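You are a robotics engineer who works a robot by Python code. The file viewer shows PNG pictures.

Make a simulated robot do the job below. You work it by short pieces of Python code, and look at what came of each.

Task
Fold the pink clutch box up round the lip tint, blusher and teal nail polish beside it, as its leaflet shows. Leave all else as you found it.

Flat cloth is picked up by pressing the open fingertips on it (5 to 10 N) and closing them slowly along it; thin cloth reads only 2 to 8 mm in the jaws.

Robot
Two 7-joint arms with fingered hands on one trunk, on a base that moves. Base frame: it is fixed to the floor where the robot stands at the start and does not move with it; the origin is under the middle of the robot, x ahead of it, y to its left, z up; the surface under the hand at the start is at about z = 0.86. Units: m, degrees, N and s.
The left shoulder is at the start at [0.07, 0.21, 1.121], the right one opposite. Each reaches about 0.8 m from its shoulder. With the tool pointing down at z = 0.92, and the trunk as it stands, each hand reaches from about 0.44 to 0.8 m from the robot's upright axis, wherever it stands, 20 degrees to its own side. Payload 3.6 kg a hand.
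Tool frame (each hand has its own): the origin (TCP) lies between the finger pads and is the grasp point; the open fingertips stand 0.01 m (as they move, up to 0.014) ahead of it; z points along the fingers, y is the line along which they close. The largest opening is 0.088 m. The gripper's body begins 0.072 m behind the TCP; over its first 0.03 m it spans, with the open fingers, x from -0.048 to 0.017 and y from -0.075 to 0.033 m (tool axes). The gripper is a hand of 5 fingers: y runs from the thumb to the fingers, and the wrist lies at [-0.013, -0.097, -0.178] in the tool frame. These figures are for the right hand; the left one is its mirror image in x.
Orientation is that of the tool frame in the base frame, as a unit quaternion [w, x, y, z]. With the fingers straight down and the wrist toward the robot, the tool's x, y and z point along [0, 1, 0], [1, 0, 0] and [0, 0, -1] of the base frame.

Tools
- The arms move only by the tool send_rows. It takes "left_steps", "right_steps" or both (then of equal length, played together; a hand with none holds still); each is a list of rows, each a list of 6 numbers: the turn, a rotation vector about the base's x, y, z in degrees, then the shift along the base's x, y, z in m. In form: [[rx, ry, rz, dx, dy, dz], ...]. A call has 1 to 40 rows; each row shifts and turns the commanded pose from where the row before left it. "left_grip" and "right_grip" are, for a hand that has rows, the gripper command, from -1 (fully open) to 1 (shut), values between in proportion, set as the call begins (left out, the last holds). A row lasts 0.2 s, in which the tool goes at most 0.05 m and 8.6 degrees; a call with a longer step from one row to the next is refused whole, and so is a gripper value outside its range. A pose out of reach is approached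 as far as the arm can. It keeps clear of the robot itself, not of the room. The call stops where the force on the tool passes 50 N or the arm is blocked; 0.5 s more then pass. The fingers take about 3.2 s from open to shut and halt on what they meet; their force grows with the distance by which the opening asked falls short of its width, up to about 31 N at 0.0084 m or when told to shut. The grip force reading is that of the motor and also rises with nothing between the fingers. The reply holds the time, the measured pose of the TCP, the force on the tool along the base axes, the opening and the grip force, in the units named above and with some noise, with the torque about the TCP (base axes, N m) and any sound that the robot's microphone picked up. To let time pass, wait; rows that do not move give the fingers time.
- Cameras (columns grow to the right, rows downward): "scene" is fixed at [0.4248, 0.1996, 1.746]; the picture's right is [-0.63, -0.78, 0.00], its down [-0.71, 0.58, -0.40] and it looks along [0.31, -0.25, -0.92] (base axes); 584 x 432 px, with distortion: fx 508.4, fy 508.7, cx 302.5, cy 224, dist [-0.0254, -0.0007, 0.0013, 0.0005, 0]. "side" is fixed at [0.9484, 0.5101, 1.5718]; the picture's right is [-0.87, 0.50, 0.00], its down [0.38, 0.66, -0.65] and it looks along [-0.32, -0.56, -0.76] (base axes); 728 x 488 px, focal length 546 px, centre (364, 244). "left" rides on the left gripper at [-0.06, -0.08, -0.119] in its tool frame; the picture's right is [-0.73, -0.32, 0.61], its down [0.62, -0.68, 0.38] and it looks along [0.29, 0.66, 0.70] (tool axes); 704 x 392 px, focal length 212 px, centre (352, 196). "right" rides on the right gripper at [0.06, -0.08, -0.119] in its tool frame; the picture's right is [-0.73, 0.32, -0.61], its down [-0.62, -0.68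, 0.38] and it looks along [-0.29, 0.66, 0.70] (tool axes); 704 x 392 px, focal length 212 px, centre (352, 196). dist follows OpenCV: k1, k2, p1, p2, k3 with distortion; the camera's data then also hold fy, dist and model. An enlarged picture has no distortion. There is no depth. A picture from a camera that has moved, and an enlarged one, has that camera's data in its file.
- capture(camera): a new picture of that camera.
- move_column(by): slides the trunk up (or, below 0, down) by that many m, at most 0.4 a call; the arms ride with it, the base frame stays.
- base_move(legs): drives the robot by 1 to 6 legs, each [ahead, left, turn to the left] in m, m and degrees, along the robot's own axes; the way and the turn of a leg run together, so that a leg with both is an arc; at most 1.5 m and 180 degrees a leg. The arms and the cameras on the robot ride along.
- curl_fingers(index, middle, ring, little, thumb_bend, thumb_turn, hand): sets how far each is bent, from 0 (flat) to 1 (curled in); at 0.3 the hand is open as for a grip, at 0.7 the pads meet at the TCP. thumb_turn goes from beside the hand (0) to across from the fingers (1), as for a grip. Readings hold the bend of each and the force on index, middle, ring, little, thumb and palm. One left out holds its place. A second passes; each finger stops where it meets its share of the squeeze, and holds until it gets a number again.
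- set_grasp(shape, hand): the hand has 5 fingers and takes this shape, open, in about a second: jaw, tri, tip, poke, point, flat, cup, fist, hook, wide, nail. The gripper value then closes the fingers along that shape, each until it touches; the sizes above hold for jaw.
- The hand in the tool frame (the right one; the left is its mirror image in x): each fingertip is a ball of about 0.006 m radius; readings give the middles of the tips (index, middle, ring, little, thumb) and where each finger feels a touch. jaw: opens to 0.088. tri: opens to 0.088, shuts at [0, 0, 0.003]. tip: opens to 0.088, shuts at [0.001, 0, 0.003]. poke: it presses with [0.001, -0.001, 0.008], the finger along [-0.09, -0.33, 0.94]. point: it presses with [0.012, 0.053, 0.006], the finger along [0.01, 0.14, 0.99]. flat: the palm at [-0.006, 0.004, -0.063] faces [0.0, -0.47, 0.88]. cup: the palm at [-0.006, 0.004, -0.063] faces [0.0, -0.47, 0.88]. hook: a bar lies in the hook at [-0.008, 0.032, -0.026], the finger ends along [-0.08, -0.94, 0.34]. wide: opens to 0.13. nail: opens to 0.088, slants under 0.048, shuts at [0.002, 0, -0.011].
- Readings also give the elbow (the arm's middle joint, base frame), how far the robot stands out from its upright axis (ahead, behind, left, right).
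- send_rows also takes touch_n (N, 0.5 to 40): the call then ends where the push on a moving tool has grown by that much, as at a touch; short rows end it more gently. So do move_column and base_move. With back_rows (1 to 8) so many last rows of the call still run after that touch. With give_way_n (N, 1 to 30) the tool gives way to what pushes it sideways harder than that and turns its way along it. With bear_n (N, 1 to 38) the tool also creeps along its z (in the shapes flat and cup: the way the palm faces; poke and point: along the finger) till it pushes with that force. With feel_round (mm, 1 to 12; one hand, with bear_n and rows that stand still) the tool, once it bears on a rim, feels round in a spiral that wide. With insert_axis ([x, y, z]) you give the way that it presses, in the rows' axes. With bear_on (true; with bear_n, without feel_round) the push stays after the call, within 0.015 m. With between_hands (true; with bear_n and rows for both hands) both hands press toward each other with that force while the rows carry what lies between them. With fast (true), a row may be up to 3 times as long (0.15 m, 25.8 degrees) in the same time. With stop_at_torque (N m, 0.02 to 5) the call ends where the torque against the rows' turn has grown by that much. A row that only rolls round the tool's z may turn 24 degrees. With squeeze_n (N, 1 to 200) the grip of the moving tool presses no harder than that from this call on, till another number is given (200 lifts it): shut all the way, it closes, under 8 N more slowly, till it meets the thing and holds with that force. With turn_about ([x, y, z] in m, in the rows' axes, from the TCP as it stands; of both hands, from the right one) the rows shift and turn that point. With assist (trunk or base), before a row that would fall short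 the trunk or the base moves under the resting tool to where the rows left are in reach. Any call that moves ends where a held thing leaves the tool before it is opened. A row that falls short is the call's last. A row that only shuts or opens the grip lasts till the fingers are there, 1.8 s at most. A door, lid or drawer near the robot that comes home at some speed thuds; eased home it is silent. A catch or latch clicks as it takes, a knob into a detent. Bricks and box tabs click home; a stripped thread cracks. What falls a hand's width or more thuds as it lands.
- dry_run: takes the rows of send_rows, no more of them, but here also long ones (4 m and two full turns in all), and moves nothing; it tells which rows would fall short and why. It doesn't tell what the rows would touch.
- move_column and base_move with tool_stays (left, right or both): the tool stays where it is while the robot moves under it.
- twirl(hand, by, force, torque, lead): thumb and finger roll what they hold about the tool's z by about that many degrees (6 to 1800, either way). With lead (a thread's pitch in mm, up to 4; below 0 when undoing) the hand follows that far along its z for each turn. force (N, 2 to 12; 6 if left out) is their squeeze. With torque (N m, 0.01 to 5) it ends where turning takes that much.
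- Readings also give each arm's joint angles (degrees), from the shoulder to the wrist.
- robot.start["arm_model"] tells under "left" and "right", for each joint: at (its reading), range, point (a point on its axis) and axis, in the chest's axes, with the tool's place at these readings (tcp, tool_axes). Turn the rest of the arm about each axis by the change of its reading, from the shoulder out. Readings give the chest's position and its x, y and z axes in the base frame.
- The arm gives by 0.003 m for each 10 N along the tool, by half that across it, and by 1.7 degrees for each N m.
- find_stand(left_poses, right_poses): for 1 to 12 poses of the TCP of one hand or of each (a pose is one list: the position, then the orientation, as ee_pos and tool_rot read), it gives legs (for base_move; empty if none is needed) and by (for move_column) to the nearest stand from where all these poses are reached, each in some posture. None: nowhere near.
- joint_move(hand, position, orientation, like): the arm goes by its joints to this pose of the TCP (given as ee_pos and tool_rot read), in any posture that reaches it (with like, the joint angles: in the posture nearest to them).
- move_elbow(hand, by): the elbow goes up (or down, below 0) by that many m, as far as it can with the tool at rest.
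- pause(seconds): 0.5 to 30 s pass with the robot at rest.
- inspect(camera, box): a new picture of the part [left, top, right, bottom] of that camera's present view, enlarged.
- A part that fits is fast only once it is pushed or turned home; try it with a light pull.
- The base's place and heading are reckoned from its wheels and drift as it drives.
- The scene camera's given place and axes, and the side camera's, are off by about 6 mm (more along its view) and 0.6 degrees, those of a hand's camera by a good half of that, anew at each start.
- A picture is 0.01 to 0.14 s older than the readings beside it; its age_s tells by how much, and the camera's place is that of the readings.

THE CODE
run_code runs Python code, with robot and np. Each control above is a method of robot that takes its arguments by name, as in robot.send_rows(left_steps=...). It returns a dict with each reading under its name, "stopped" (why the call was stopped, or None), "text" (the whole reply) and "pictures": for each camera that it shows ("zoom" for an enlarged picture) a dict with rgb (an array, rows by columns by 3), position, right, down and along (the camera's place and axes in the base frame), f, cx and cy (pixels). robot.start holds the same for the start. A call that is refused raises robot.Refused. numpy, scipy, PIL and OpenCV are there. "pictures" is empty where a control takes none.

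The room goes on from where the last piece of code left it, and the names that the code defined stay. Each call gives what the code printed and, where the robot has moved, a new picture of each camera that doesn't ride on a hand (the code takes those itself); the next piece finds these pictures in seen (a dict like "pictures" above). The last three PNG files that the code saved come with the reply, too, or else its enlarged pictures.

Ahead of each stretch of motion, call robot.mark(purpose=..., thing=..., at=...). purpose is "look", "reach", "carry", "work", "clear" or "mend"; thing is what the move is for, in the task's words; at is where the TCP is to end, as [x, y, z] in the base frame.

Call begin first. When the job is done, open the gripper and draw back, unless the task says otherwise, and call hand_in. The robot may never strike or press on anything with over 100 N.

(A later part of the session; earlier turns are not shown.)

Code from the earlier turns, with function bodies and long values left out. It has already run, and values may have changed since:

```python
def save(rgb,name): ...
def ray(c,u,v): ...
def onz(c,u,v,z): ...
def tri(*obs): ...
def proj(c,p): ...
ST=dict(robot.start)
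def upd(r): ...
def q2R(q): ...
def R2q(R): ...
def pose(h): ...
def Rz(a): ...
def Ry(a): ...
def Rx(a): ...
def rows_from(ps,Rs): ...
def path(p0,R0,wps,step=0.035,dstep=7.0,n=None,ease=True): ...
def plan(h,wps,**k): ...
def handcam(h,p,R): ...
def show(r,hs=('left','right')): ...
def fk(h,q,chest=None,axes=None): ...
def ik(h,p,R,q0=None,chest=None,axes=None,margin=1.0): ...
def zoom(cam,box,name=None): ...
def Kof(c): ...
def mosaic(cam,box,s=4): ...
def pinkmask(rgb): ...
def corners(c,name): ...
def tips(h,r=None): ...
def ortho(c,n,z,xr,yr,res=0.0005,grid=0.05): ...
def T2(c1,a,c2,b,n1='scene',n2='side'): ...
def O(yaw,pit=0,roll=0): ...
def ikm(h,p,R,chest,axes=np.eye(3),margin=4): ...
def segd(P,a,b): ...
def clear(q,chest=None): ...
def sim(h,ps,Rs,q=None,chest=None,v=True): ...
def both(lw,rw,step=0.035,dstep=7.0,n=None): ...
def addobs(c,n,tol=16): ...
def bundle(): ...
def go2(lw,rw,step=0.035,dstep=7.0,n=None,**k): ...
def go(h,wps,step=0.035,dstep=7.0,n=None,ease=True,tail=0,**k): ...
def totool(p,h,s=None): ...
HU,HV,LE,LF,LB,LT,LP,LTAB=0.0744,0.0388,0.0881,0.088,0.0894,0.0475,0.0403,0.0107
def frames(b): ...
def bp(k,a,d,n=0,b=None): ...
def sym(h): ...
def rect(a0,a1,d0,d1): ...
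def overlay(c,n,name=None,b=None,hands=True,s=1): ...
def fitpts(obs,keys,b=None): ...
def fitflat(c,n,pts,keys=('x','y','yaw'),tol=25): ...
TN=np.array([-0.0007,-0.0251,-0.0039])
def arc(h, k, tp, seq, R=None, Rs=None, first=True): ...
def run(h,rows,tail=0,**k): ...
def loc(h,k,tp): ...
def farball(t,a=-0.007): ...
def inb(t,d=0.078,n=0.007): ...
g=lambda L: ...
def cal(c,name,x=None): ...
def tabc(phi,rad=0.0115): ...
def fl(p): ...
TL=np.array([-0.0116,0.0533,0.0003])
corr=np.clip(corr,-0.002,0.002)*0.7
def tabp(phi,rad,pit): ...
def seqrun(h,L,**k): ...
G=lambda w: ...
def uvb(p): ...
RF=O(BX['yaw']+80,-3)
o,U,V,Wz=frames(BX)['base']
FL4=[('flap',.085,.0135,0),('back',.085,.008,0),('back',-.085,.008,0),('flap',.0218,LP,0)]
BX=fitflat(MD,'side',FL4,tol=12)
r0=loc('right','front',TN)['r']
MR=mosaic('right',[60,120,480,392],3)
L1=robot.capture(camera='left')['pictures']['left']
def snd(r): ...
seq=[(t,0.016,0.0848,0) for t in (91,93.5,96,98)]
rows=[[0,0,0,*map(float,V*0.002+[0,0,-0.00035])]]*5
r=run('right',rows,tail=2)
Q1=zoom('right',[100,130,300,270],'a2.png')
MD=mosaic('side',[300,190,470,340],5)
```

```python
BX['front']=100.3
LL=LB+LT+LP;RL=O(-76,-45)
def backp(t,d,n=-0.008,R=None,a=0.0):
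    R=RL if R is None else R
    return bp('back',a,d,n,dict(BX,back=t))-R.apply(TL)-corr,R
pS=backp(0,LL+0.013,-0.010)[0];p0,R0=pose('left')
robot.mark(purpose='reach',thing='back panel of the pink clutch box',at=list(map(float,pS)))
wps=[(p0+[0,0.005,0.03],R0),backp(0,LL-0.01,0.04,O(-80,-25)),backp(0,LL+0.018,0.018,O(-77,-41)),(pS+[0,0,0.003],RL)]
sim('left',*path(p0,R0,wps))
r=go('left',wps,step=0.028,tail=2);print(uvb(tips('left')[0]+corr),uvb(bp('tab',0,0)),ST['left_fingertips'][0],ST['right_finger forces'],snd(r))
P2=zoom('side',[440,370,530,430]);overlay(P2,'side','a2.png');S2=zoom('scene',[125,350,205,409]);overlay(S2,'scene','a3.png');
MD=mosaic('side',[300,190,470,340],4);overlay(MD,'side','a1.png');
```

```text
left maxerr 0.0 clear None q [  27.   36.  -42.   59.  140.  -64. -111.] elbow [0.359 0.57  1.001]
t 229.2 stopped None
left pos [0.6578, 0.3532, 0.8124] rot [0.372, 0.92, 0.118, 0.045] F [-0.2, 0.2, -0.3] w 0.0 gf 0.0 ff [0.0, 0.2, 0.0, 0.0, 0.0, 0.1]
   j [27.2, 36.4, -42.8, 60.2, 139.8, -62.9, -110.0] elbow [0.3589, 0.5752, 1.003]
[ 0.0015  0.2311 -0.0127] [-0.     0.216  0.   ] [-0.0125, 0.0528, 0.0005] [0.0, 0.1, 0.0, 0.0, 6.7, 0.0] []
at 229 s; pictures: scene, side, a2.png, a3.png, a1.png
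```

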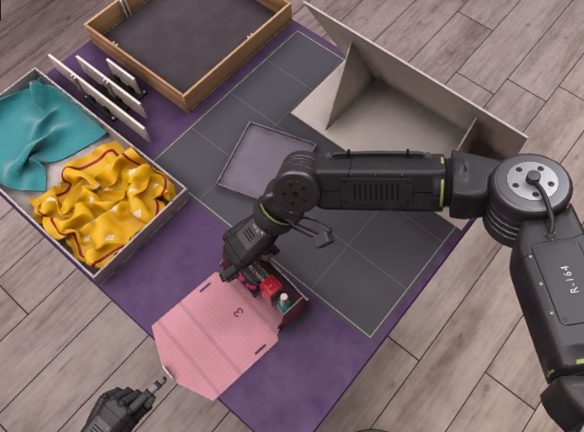

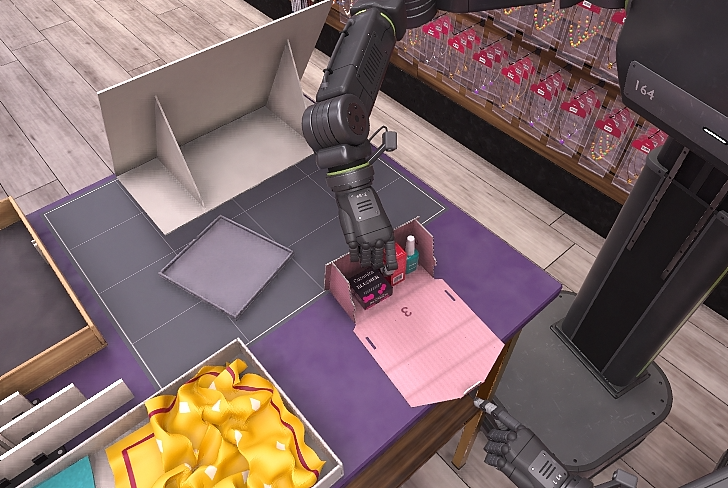

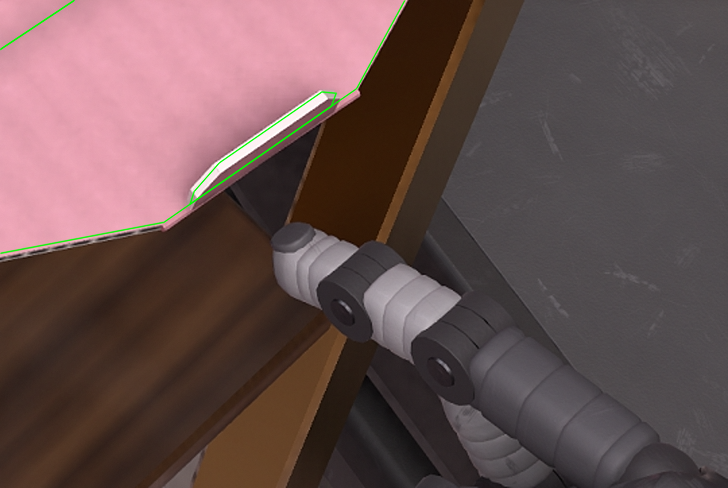

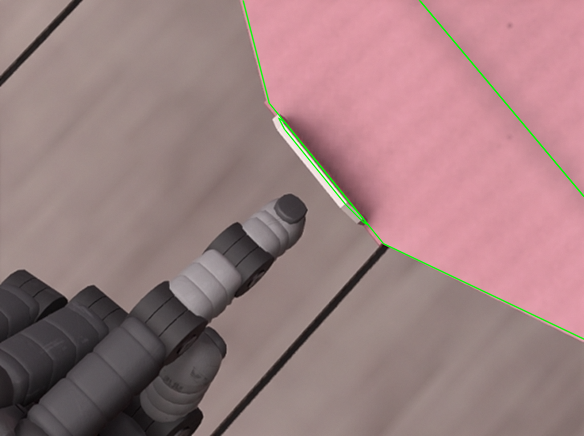

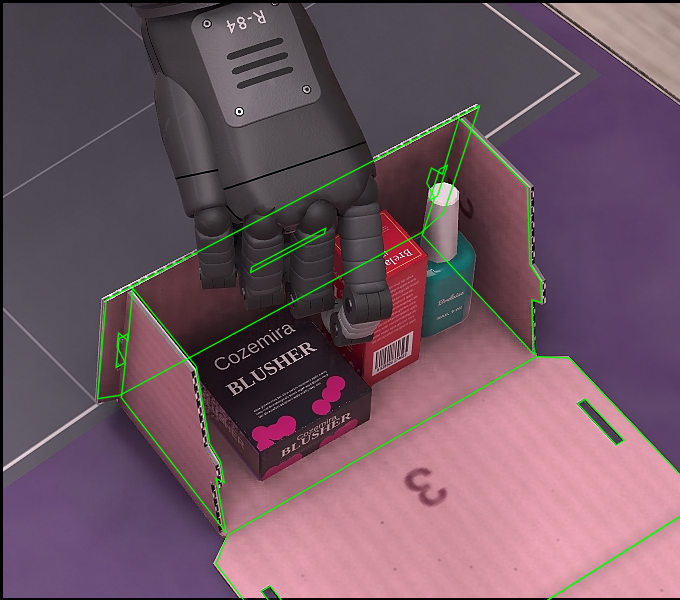

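```python
robot.mark(purpose='work',thing='back panel of the pink clutch box',at=list(map(float,backp(101,0.07)[0])))
L=[backp(0,LL+0.003,-0.012),backp(0,LL-0.005,-0.0115),backp(3,LL-0.009,-0.0115),backp(8,LL-0.011,-0.011),backp(15,LL-0.013,-0.010),backp(23,LL-0.015,-0.009),backp(31,LL-0.018),backp(38,LL-0.024)]
sim('left',[l[0] for l in L],[l[1] for l in L])
r=seqrun('left',L,tail=0);print(ST['right_finger forces'],snd(r))
MD=mosaic('side',[300,190,520,420],4);overlay(MD,'side','a1.png',dict(BX,back=38));
```

```text
left maxerr 0.0 clear None q [ 31.  42. -46.  84. 136. -47. -92.] elbow [0.363 0.594 1.023]
t 232.3 stopped None
left pos [0.6593, 0.2819, 0.9108] rot [0.38, 0.917, 0.109, 0.05] F [-0.2, 0.0, -0.2] w 0.0 gf 0.2 ff [0.6, 0.1, 0.0, 0.0, 0.0, 0.0]
   j [31.1, 42.2, -47.8, 85.3, 137.2, -45.7, -93.4] elbow [0.3601, 0.5995, 1.0264]
   touch [[-0.0102, 0.0581, -0.0012], None, None, None, None] meanF R None L None
[0.1, 0.1, 0.1, 0.0, 6.9, 0.0] []
at 232 s; pictures: scene, side, a1.png
```

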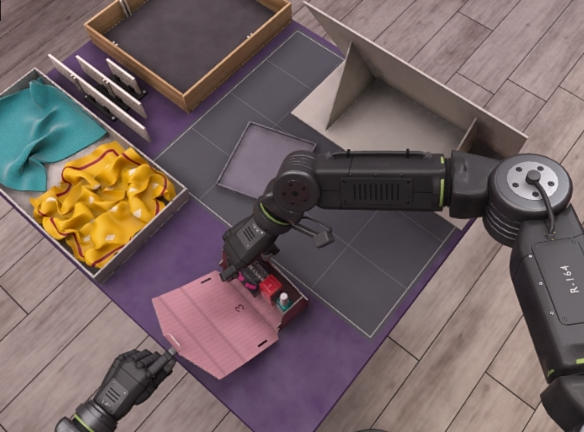

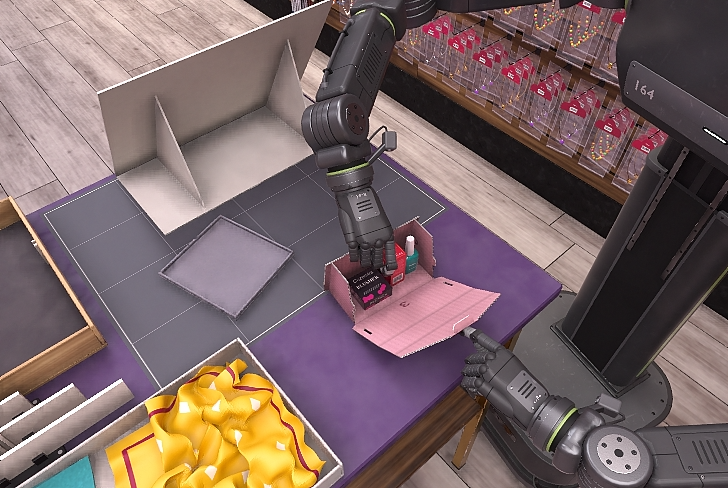

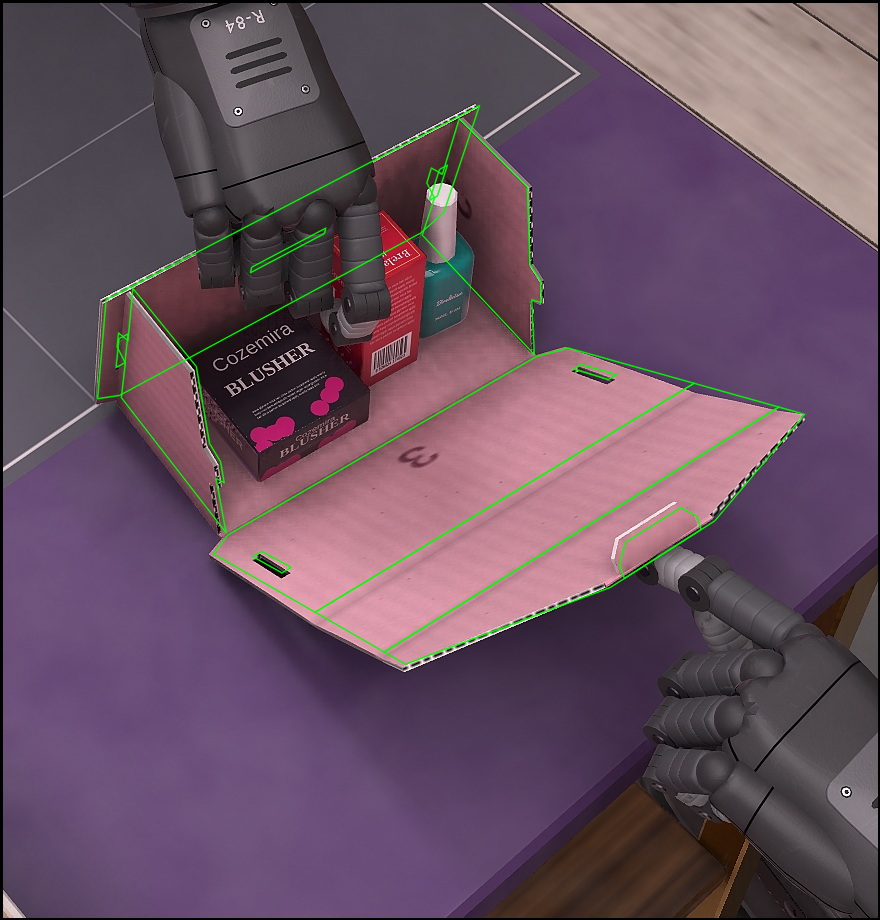

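```python
L=[backp(t,d,-0.008,O(-77,p)) for t,d,p in ((45,0.14,-44),(52,0.123,-42),(58,0.105,-40),(63,0.088,-38),(66,0.076,-36),(68,0.072,-35))]
r=seqrun('left',L,tail=1);print(ST['right_finger forces'],snd(r))
MD=mosaic('side',[300,190,520,420],4);overlay(MD,'side','a1.png',dict(BX,back=68))
TR=np.array([0.0116,0.0533,0.0003])
p0,R0=pose('right')
for yaw,pit in((84,-10),(75,-15),(65,-20),(65,-30),(55,-30)):
    R=O(yaw,pit);p=bp('front',0,0.072,-0.009)-R.apply(TR);print(yaw,pit,p);sim('right',*path(p0,R0,[(p+[0,0,0.04],R),(p,R)]))
```

```text
t 234.3 stopped None
left pos [0.6655, 0.2029, 0.8957] rot [0.302, 0.947, 0.108, 0.031] F [-0.6, 0.9, 0.1] w 0.0807 gf 0.1 ff [1.0, 0.0, 0.0, 0.1, 0.1, 0.0]
   j [43.2, 35.3, -63.4, 85.2, 122.5, -34.8, -75.9] elbow [0.4126, 0.563, 1.0401]
   touch [[-0.0141, 0.0579, 0.002], None, None, None, None] meanF R None L None
[0.0, 0.0, 0.0, 0.0, 6.7, 0.1] []
84 -10 [ 0.6784 -0.0072  0.925 ]
right maxerr 0.0 clear 0.094 q [ 70.  53. -85.  80. 126. -57. -76.] elbow [ 0.414 -0.24   1.153]
75 -15 [ 0.6702 -0.0065  0.9204]
right maxerr 0.0 clear 0.09 q [ 65.  58. -83.  87. 129. -46. -73.] elbow [ 0.389 -0.258  1.148]
65 -20 [ 0.6616 -0.0041  0.916 ]
right maxerr 0.0 clear 0.097 q [ 60.  63. -82.  95. 130. -33. -69.] elbow [ 0.363 -0.274  1.145]
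65 -30 [ 0.6633 -0.0006  0.9076]
right maxerr 0.0 clear 0.098 q [ 47.  62. -71.  91. 146. -34. -89.] elbow [ 0.349 -0.27   1.114]
55 -30 [0.6553 0.0017 0.9076]
right maxerr 0.0 clear 0.104 q [ 43.  65. -69. 100. 141. -19. -81.] elbow [ 0.329 -0.281  1.118]
at 234 s; pictures: scene, side, a1.png
```

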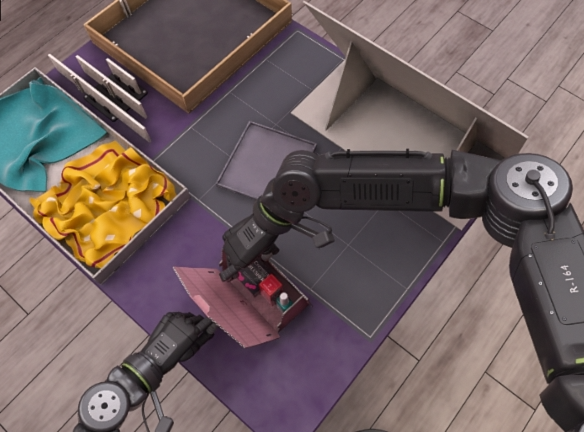

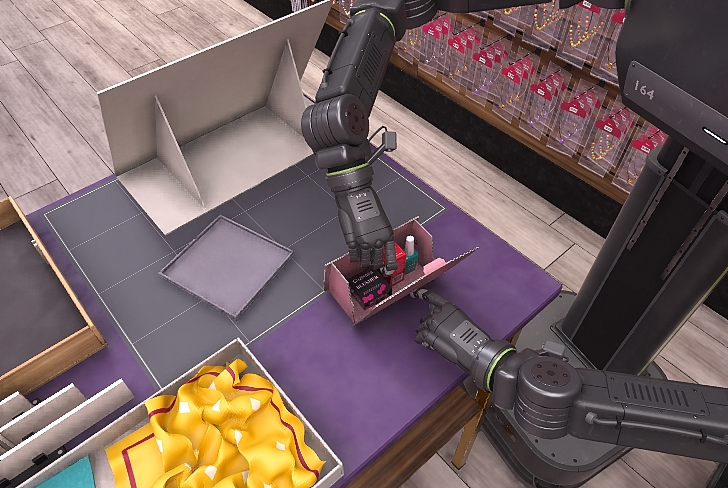

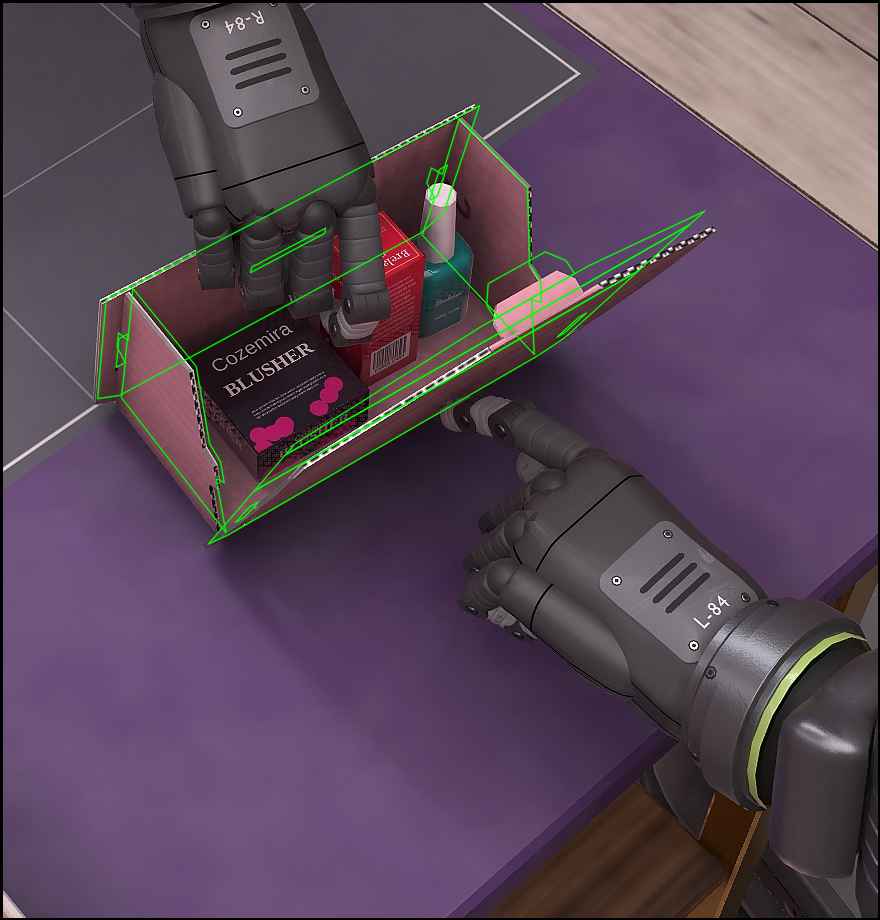

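```python
RR=O(78,-15)
def frontp(d,n,R=None,a=0.0):
    R=RR if R is None else R
    return bp('front',a,d,n)-R.apply(TR),R
robot.mark(purpose='reach',thing='front wall of the pink clutch box (backing)',at=list(map(float,frontp(0.072,-0.008)[0])))
r=seqrun('left',[backp(60,0.073,-0.008,O(-77,-35))])
p0,R0=pose('right')
r=go('right',[(p0+[0,-0.004,0.016],R0),(p0+[-0.002,-0.06,0.018],O(81,-9)),frontp(0.086,-0.03)],step=0.028)
r=upd(robot.set_grasp(shape='point',hand='right'));show(r);print(r['right_fingertips'],'clear',clear(r['right_joint angles']),snd(r))
MD=mosaic('side',[290,170,520,400],4);overlay(MD,'side','a1.png',dict(BX,back=57,top=3))
MR=mosaic('right',[100,0,520,330],2.5);overlay(MR,'right','a2.png',dict(BX,back=57,top=3));
```

```text
t 235.3 stopped None
left pos [0.6669, 0.2095, 0.8914] rot [0.297, 0.948, 0.108, 0.036] F [-0.6, 1.1, -1.0] w 0.0807 gf 0.0 ff [1.0, 0.0, 0.0, 0.0, 0.1, 0.1]
   j [42.6, 36.0, -63.1, 85.4, 122.2, -34.7, -76.6] elbow [0.4101, 0.5678, 1.0379]
   touch [[-0.0133, 0.0574, -0.0004], None, None, None, None] meanF R None L None
t 237.3 stopped None
right pos [0.6746, -0.0245, 0.9336] rot [0.012, 0.102, 0.986, 0.131] F [-0.1, -0.9, 0.1] w 0.0436 gf 0.2 ff [0.0, 0.1, 0.0, 0.0, 0.0, 0.1]
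   j [66.1, 58.9, -81.2, 84.5, 130.9, -52.8, -76.3] elbow [0.3901, -0.2614, 1.1494]
t 238.9 stopped None
left pos [0.6682, 0.2089, 0.8907] rot [0.296, 0.948, 0.108, 0.035] F [0.0, 0.6, 0.0] w 0.0 gf 0.0 ff [0.0, 0.0, 0.1, 0.0, 0.0, 0.0]
   j [42.7, 35.9, -63.2, 85.4, 122.1, -34.7, -76.5] elbow [0.4101, 0.5678, 1.0379]
right pos [0.6745, -0.0253, 0.9338] rot [0.012, 0.103, 0.986, 0.133] F [0.8, -0.7, 0.0] w 0.0001 gf 0.0 ff [0.4, 0.0, 0.0, 0.0, 0.1, 0.1]
   j [66.1, 58.8, -81.2, 84.3, 130.9, -52.8, -76.4] elbow [0.3878, -0.2611, 1.151]
[[0.0114, 0.0564, -0.0023], [-0.008, -0.006, -0.0447], [-0.0209, -0.0096, -0.047], [-0.0313, -0.0088, -0.052], [0.0162, 0.0288, -0.0223]] clear 0.08162991720824556 []
at 239 s; pictures: scene, side, a1.png, a2.png
```

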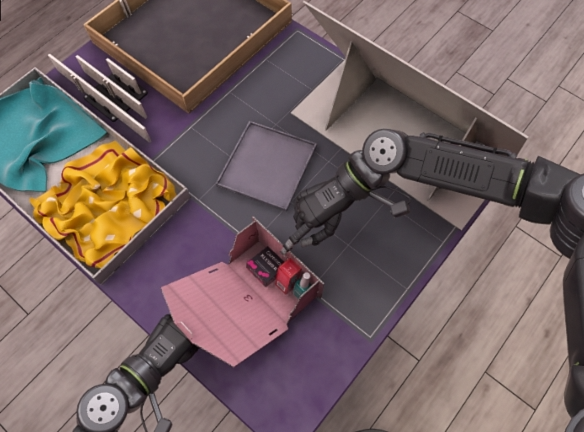

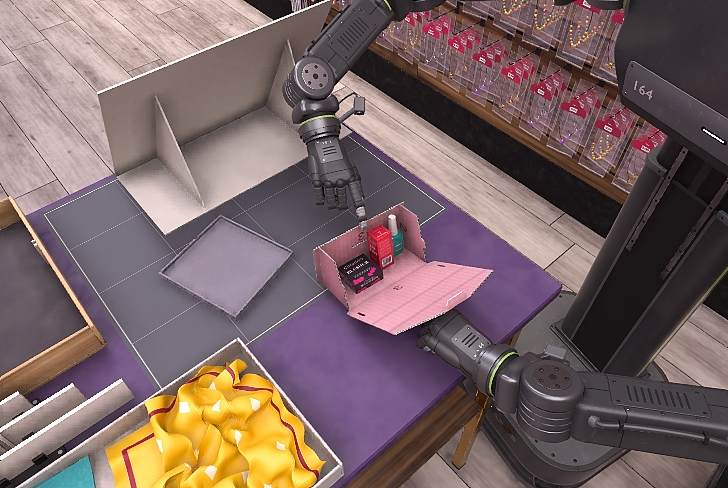

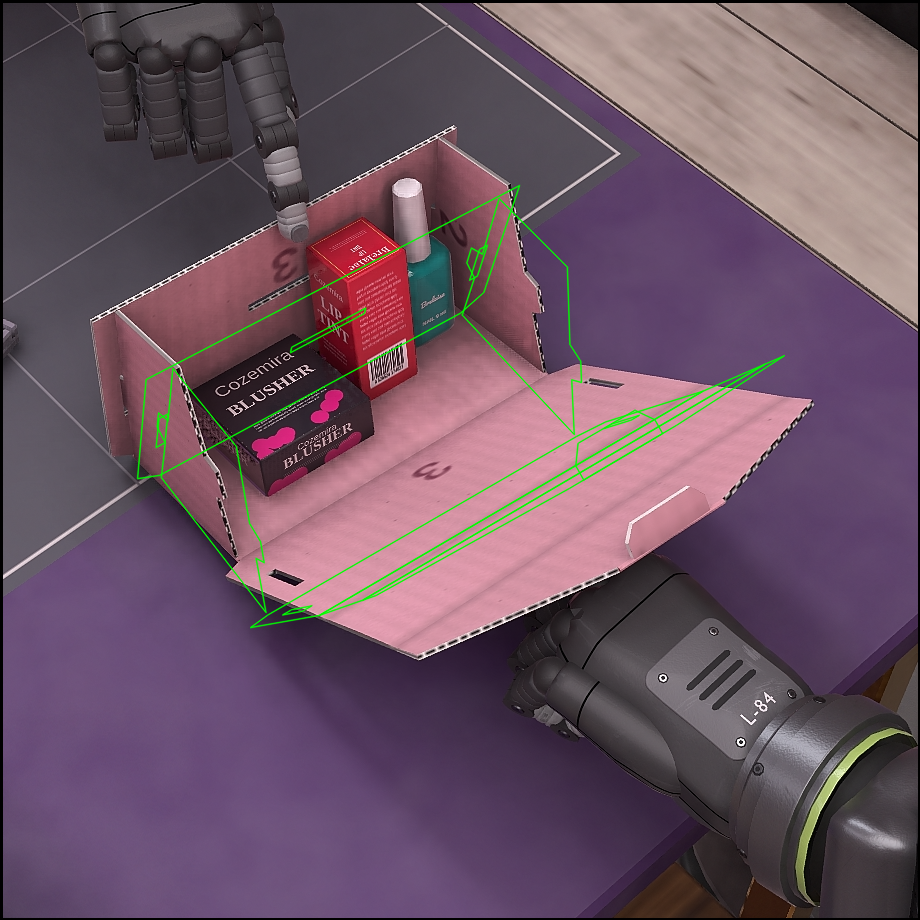

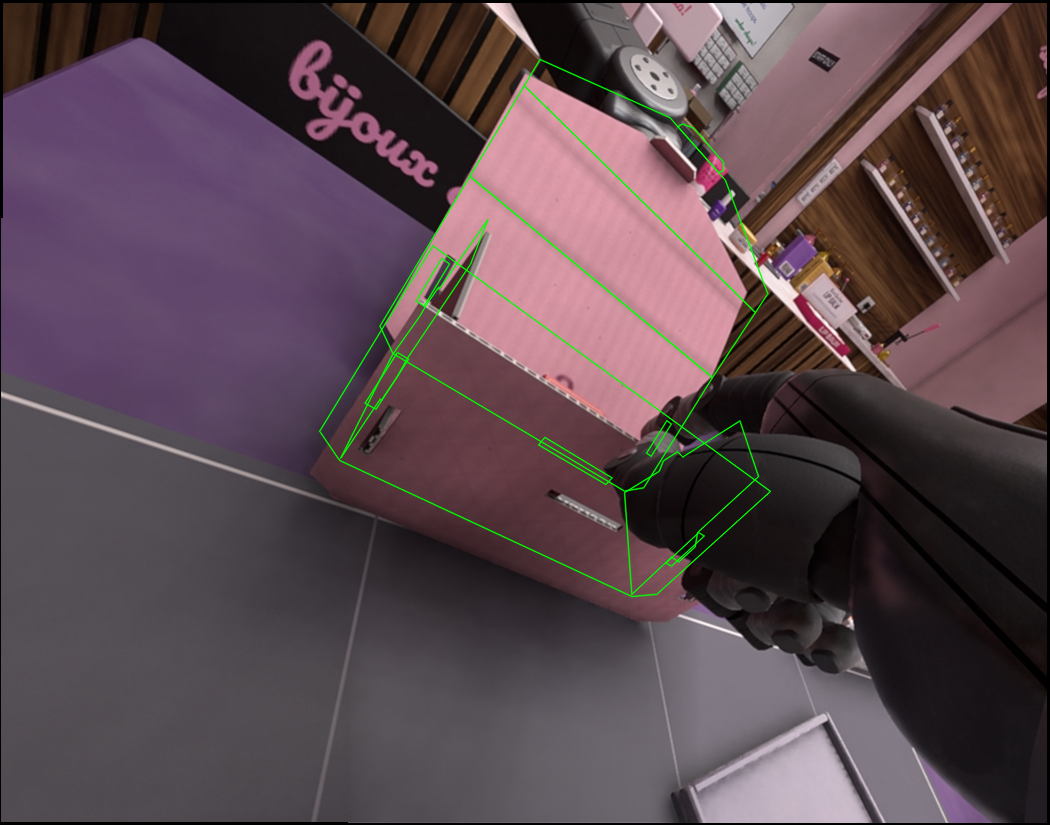

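```python
b=dict(BX,y=0.06,back=43,top=3)
BX=fitpts([(MD,'side',('front',-.085,LF,0),(456,129)),(MD,'side',('front',.085,LF,0),(94,323)),(MD,'side',('back',.085,.008,0),(226,576)),(MD,'side',('flap',.085,.0135,0),(418,655)),(MD,'side',('flap',-.085,.0135,0),(811,400)),
 (MD,'side',('base',-HU,HV,0),(543,373)),(MD,'side',('back',-.0755,.039,0),(603,383)),(MD,'side',('back',.0755,.039,0),(286,576)),(MD,'side',('far',.021,LE,0),(178,370))],['x','y','yaw','back','top','rx'],b)
overlay(MD,'side','a1.png');overlay(MR,'right','a2.png')
print(uvb(tips('right')[0]),uvb(tips('right')[4]),uvb(bp('front',0,LF)),loc('left','back',TL))
```

```text
{'x': 0.6693, 'y': 0.058, 'yaw': 5.8787, 'back': 29.0934, 'top': -2.4502, 'rx': 12.2214} res [-3.4  1.   1.4 -0.2  3.9  0.1  1.3 -1.  -5.3  2.3  0.7  4.  -2.8  0.3
  0.6  0.5  3.2 -4.5]
[ 0.0022 -0.0092  0.0935] [-0.0121 -0.0349  0.1114] [-0.     -0.0231  0.0866] {'ang': 25.0, 'r': 0.0844, 'a': 0.0082}
at 239 s; pictures: a1.png, a2.png
```

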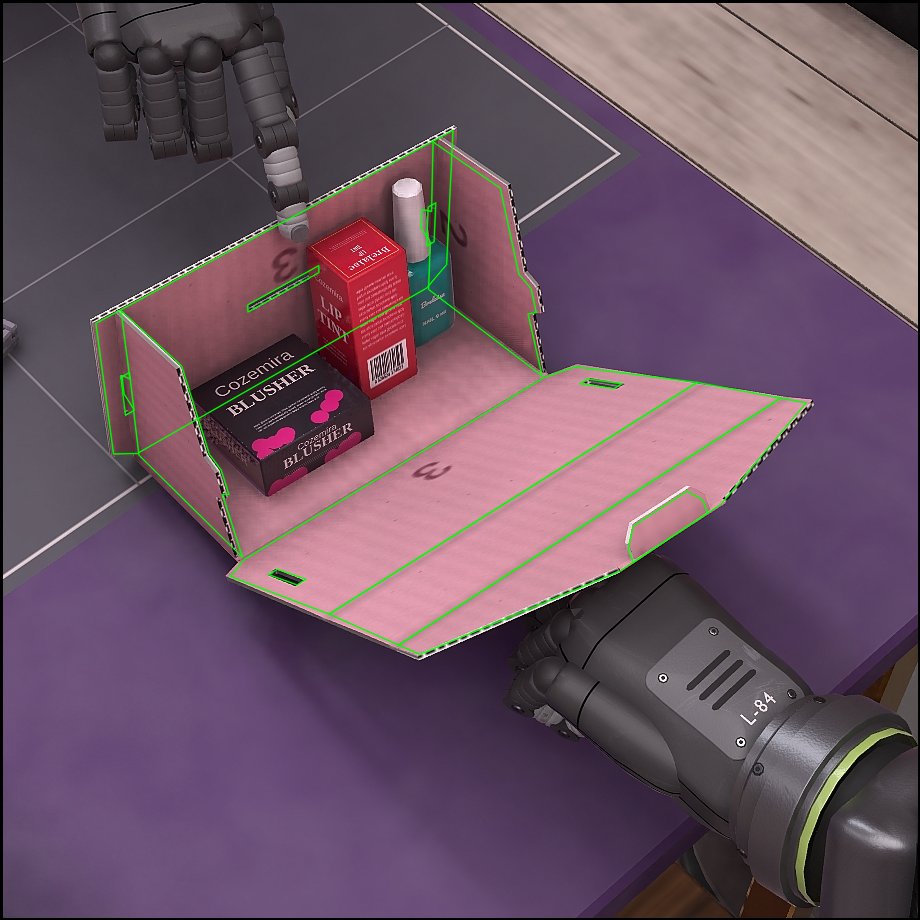

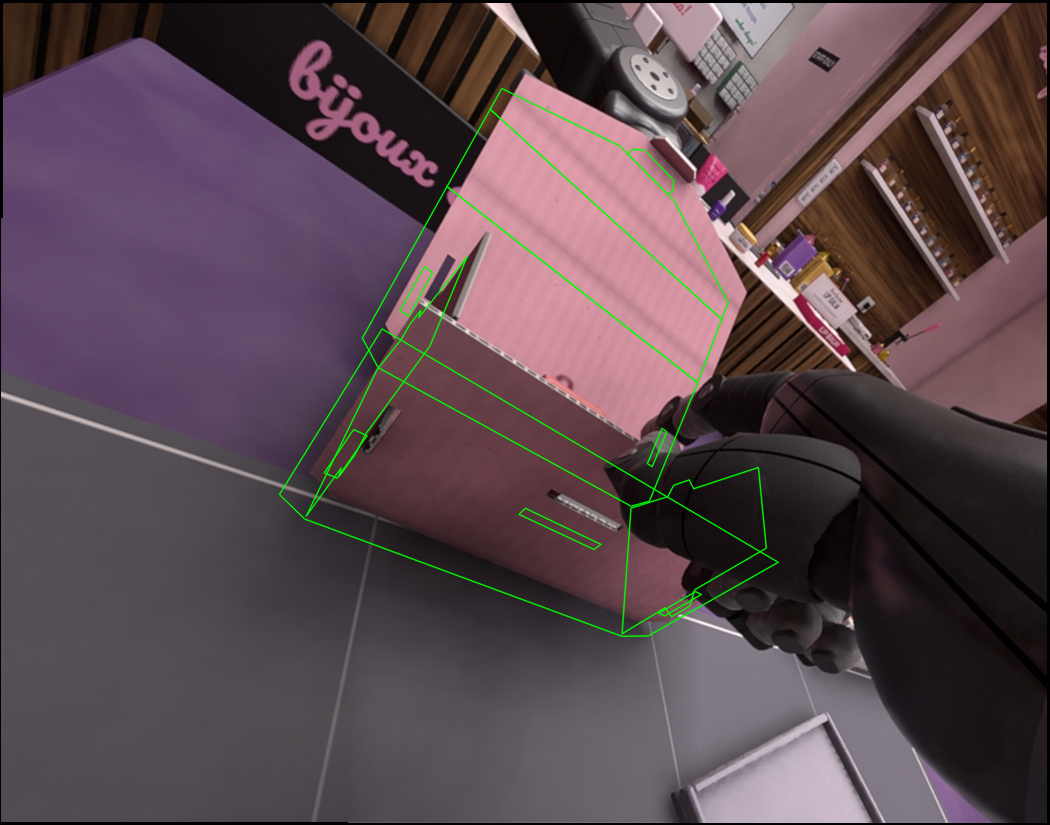

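```python
obs=[(MD,'side',('front',-.085,LF,0),(456,129)),(MD,'side',('front',.085,LF,0),(94,323)),(MD,'side',('back',.085,.008,0),(226,576)),(MD,'side',('flap',.085,.0135,0),(418,655)),(MD,'side',('flap',-.085,.0135,0),(811,400)),
 (MD,'side',('base',-HU,HV,0),(543,373)),(MD,'side',('back',-.0755,.039,0),(603,383)),(MD,'side',('back',.0755,.039,0),(286,576)),(MD,'side',('far',.021,LE,0),(178,370)),
 (MR,'right',('front',-.085,LF,0),(421,298)),(MR,'right',('flap',-.085,.0135,0),(526,74)),(MR,'right',('flap',.085,.0135,0),(747,291)),(MR,'right',('front',0,.05,-0.001),(584,510)),(MR,'right',('front',-.085,.008,-0.001),(311,470)),(MR,'right',('near',.021,LE,0),(490,235))]
BX=fitpts(obs,['x','y','z','yaw','back','top','rx'],dict(BX,z=0.869))
overlay(MD,'side','a1.png');overlay(MR,'right','a2.png')
print('R idx',uvb(tips('right')[0]),tips('right')[0],'edge',uvb(bp('front',0,LF)),bp('front',0,LF),'hinge',bp('front',0,0),loc('left','back',TL))
Q1=zoom('right',[300,130,420,220],'a3.png')
```

```text
{'x': 0.6731, 'y': 0.0644, 'z': 0.8708, 'yaw': 5.66, 'back': 31.1637, 'top': -4.5509, 'rx': 11.8371} res [ 0.2 -1.5 -1.1 -0.9  1.7  2.9 -1.5 -1.1 -0.2 -0.6  4.1  5.4  0.2 -0.7
 -1.9  1.4  1.8 -3.7 -0.9  0.6 -3.   0.  -3.3  0.3  1.6  0.  -2.8  2.4
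  7.  -1.1]
R idx [-0.002  -0.0175  0.0856] [0.6745 0.0297 0.951 ] edge [-0.     -0.0231  0.0866] [0.6771 0.0242 0.9508] hinge [0.6768 0.0266 0.8628] {'ang': 22.6, 'r': 0.0742, 'a': 0.0035}
at 239 s; pictures: a1.png, a2.png, a3.png
```

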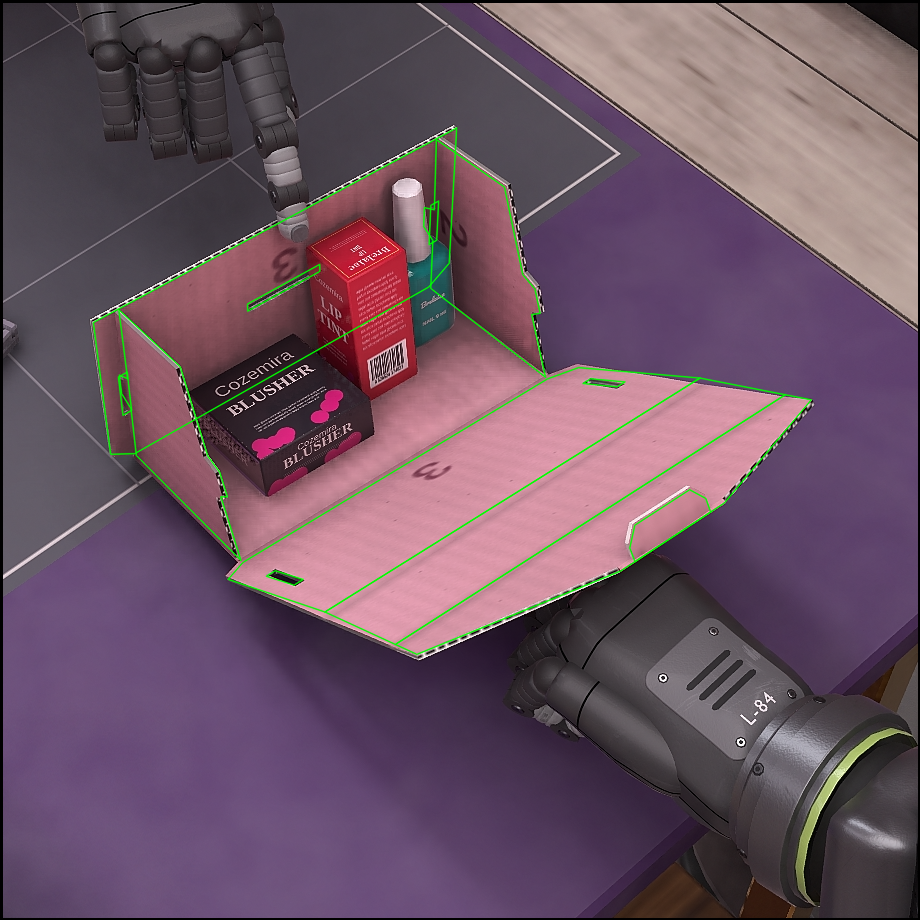

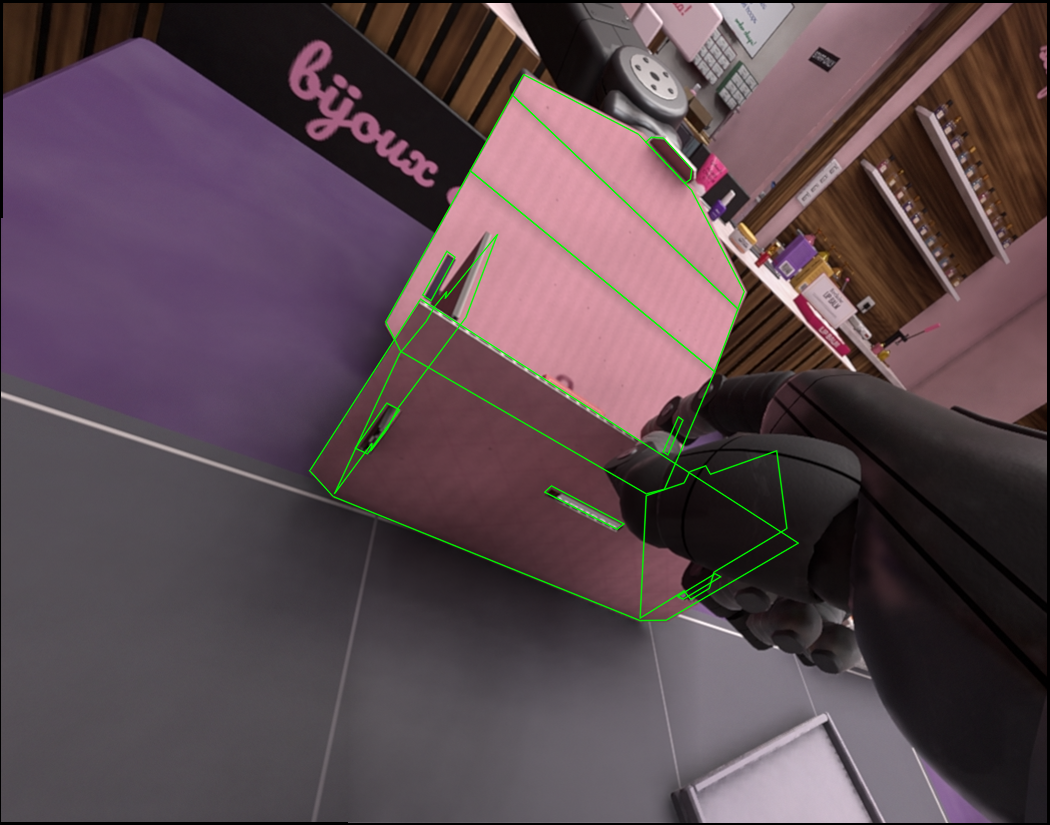

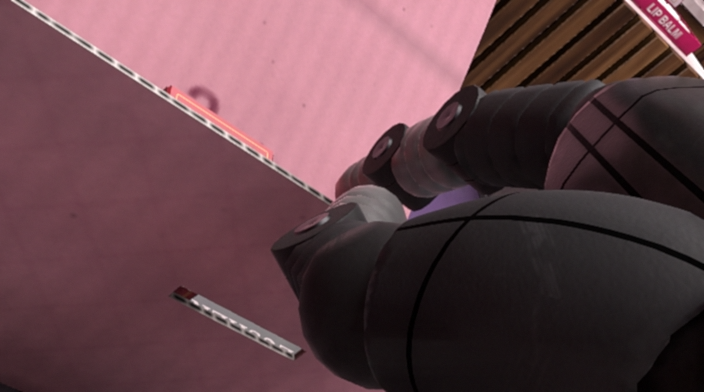

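```python
robot.mark(purpose='mend',thing='pink clutch box (set flat again)',at=[0.672,-0.02,0.92])
V=Rz(BX['yaw']).apply([0,1,0])
rows=[[0,0,0,*map(float,V*d+[0,0,z])] for d,z in((0.003,0),(0.004,0),(0.004,-0.0003),(0.004,-0.0005),(0.003,-0.0005),(0.003,0),(0.002,0.004),(0,0.006))]
r=run('right',rows,tail=1);print(snd(r),ST['left_finger forces'])
MD=mosaic('side',[290,170,520,400],4);MR=mosaic('right',[100,0,520,330],2.5)
b=dict(BX,rx=0,z=0.8615,y=0.0652,back=47,top=0)
overlay(MD,'side','a1.png',b);overlay(MR,'right','a2.png',b);
```

```text
t 241.1 stopped None
right pos [0.6707, -0.0027, 0.9435] rot [0.012, 0.103, 0.986, 0.132] F [0.0, 0.7, 0.7] w 0.0001 gf 0.1 ff [0.0, 0.0, 0.0, 0.0, 0.0, 0.0]
   j [67.2, 58.3, -81.4, 88.3, 128.1, -50.6, -71.3] elbow [0.3894, -0.2594, 1.1523]
   touch None meanF R None L None
[] [0.3, 0.0, 0.1, 0.1, 0.0, 0.0]
at 241 s; pictures: scene, side, a1.png, a2.png
```

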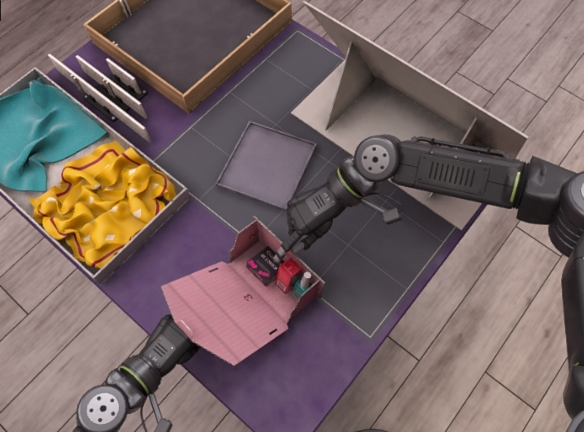

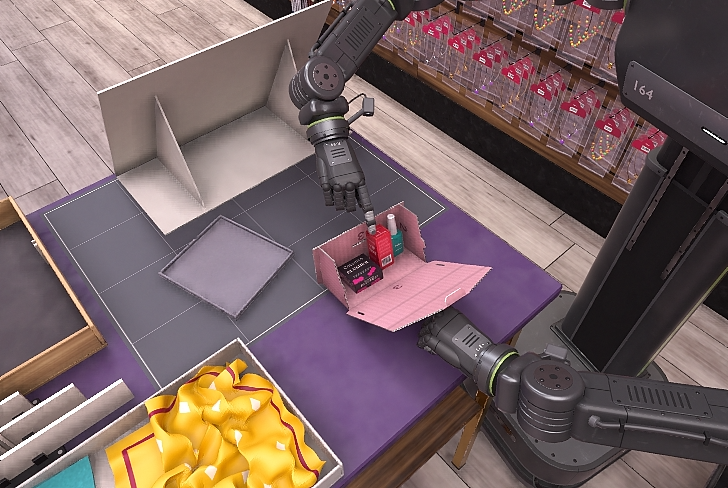

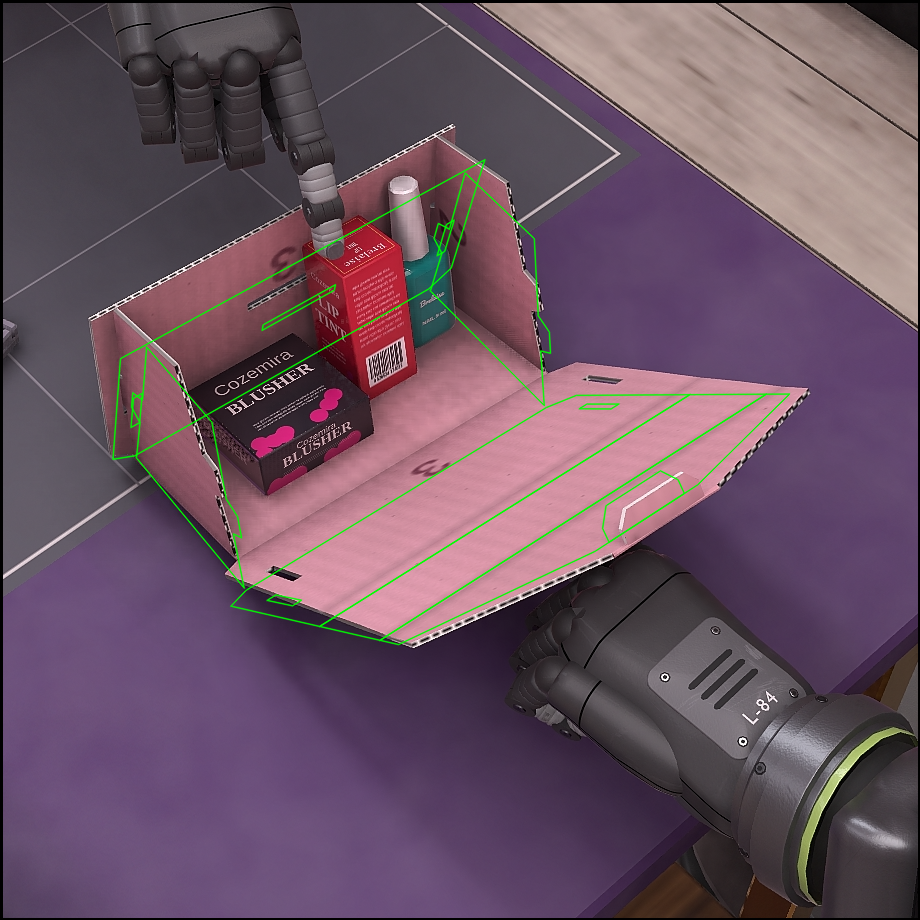

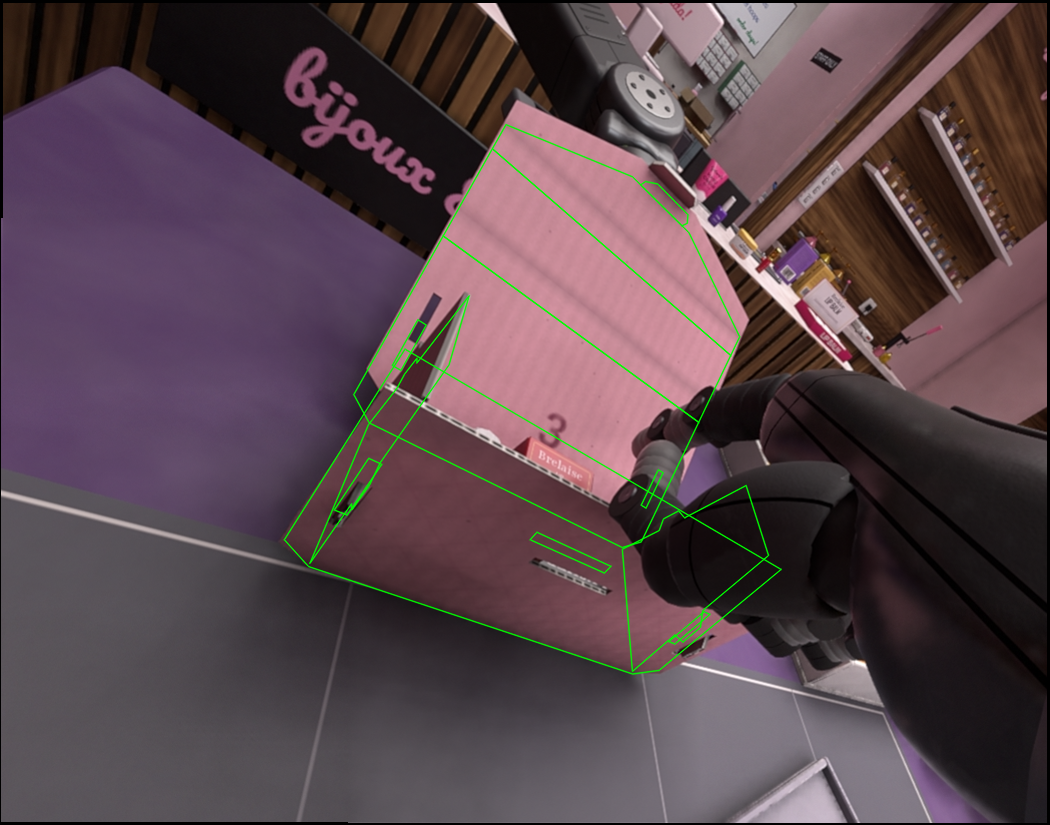

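```python
hf=bp('front',0,0);hf[2]=0.862
def tilt(rx,**k):
    b=dict(BX,rx=rx,**k);c=hf+(Rz(b['yaw'])*Rx(rx)).apply([0,HV,0]);b.update(x=c[0],y=c[1],z=c[2]);return b
BX=tilt(12.8,back=32,top=-1);lc=loc('left','back',TL+pose('left')[1].inv().apply(corr));print(lc)
RR=O(66,-15);p0,R0=pose('right')
L=[frontp(0.101,0.010,O(74,-15)),frontp(0.100,-0.008,O(69,-15)),frontp(0.091,-0.014),frontp(0.079,-0.012)]
q=sim('right',[l[0] for l in L],[l[1] for l in L])
if clear(q)<0.085:
    r=upd(robot.move_elbow(hand='right',by=0.05));show(r,('right',));sim('right',[l[0] for l in L],[l[1] for l in L])
r=seqrun('right',L,tail=1);print('clear',clear(r['right_joint angles']),loc('right','front',TR))
MD=mosaic('side',[290,170,520,400],4);overlay(MD,'side','a1.png');
```

```text
{'ang': 21.9, 'r': 0.0723, 'a': 0.0029}
right maxerr 0.0 clear 0.081 q [ 64.  64. -82.  91. 127. -41. -67.] elbow [ 0.362 -0.278  1.156]
t 242.2 stopped None
right pos [0.671, -0.0023, 0.9434] rot [0.012, 0.104, 0.986, 0.132] F [-0.3, 0.2, -0.5] w 0.0001 gf 0.2 ff [0.0, 0.0, 0.0, 0.0, 0.0, 0.0]
   j [87.2, 57.3, -109.9, 88.3, 147.0, -43.0, -82.5] elbow [0.4072, -0.256, 1.2025]
right maxerr 0.0 clear 0.081 q [  86.   63. -112.   92.  146.  -33.  -79.] elbow [ 0.38  -0.277  1.2  ]
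t 243.4 stopped None
right pos [0.6701, -0.0405, 0.927] rot [0.027, 0.204, 0.97, 0.128] F [-0.5, -0.3, -0.3] w 0.0001 gf 0.1 ff [0.0, 0.1, 0.1, 0.1, 0.1, 0.0]
   j [85.0, 63.9, -110.1, 92.3, 144.4, -34.0, -77.7] elbow [0.3765, -0.277, 1.1981]
   touch None meanF R None L None
clear 0.08027813921026507 {'ang': 91.7, 'r': 0.08, 'a': 0.0019}
at 243 s; pictures: scene, side, a1.png
```

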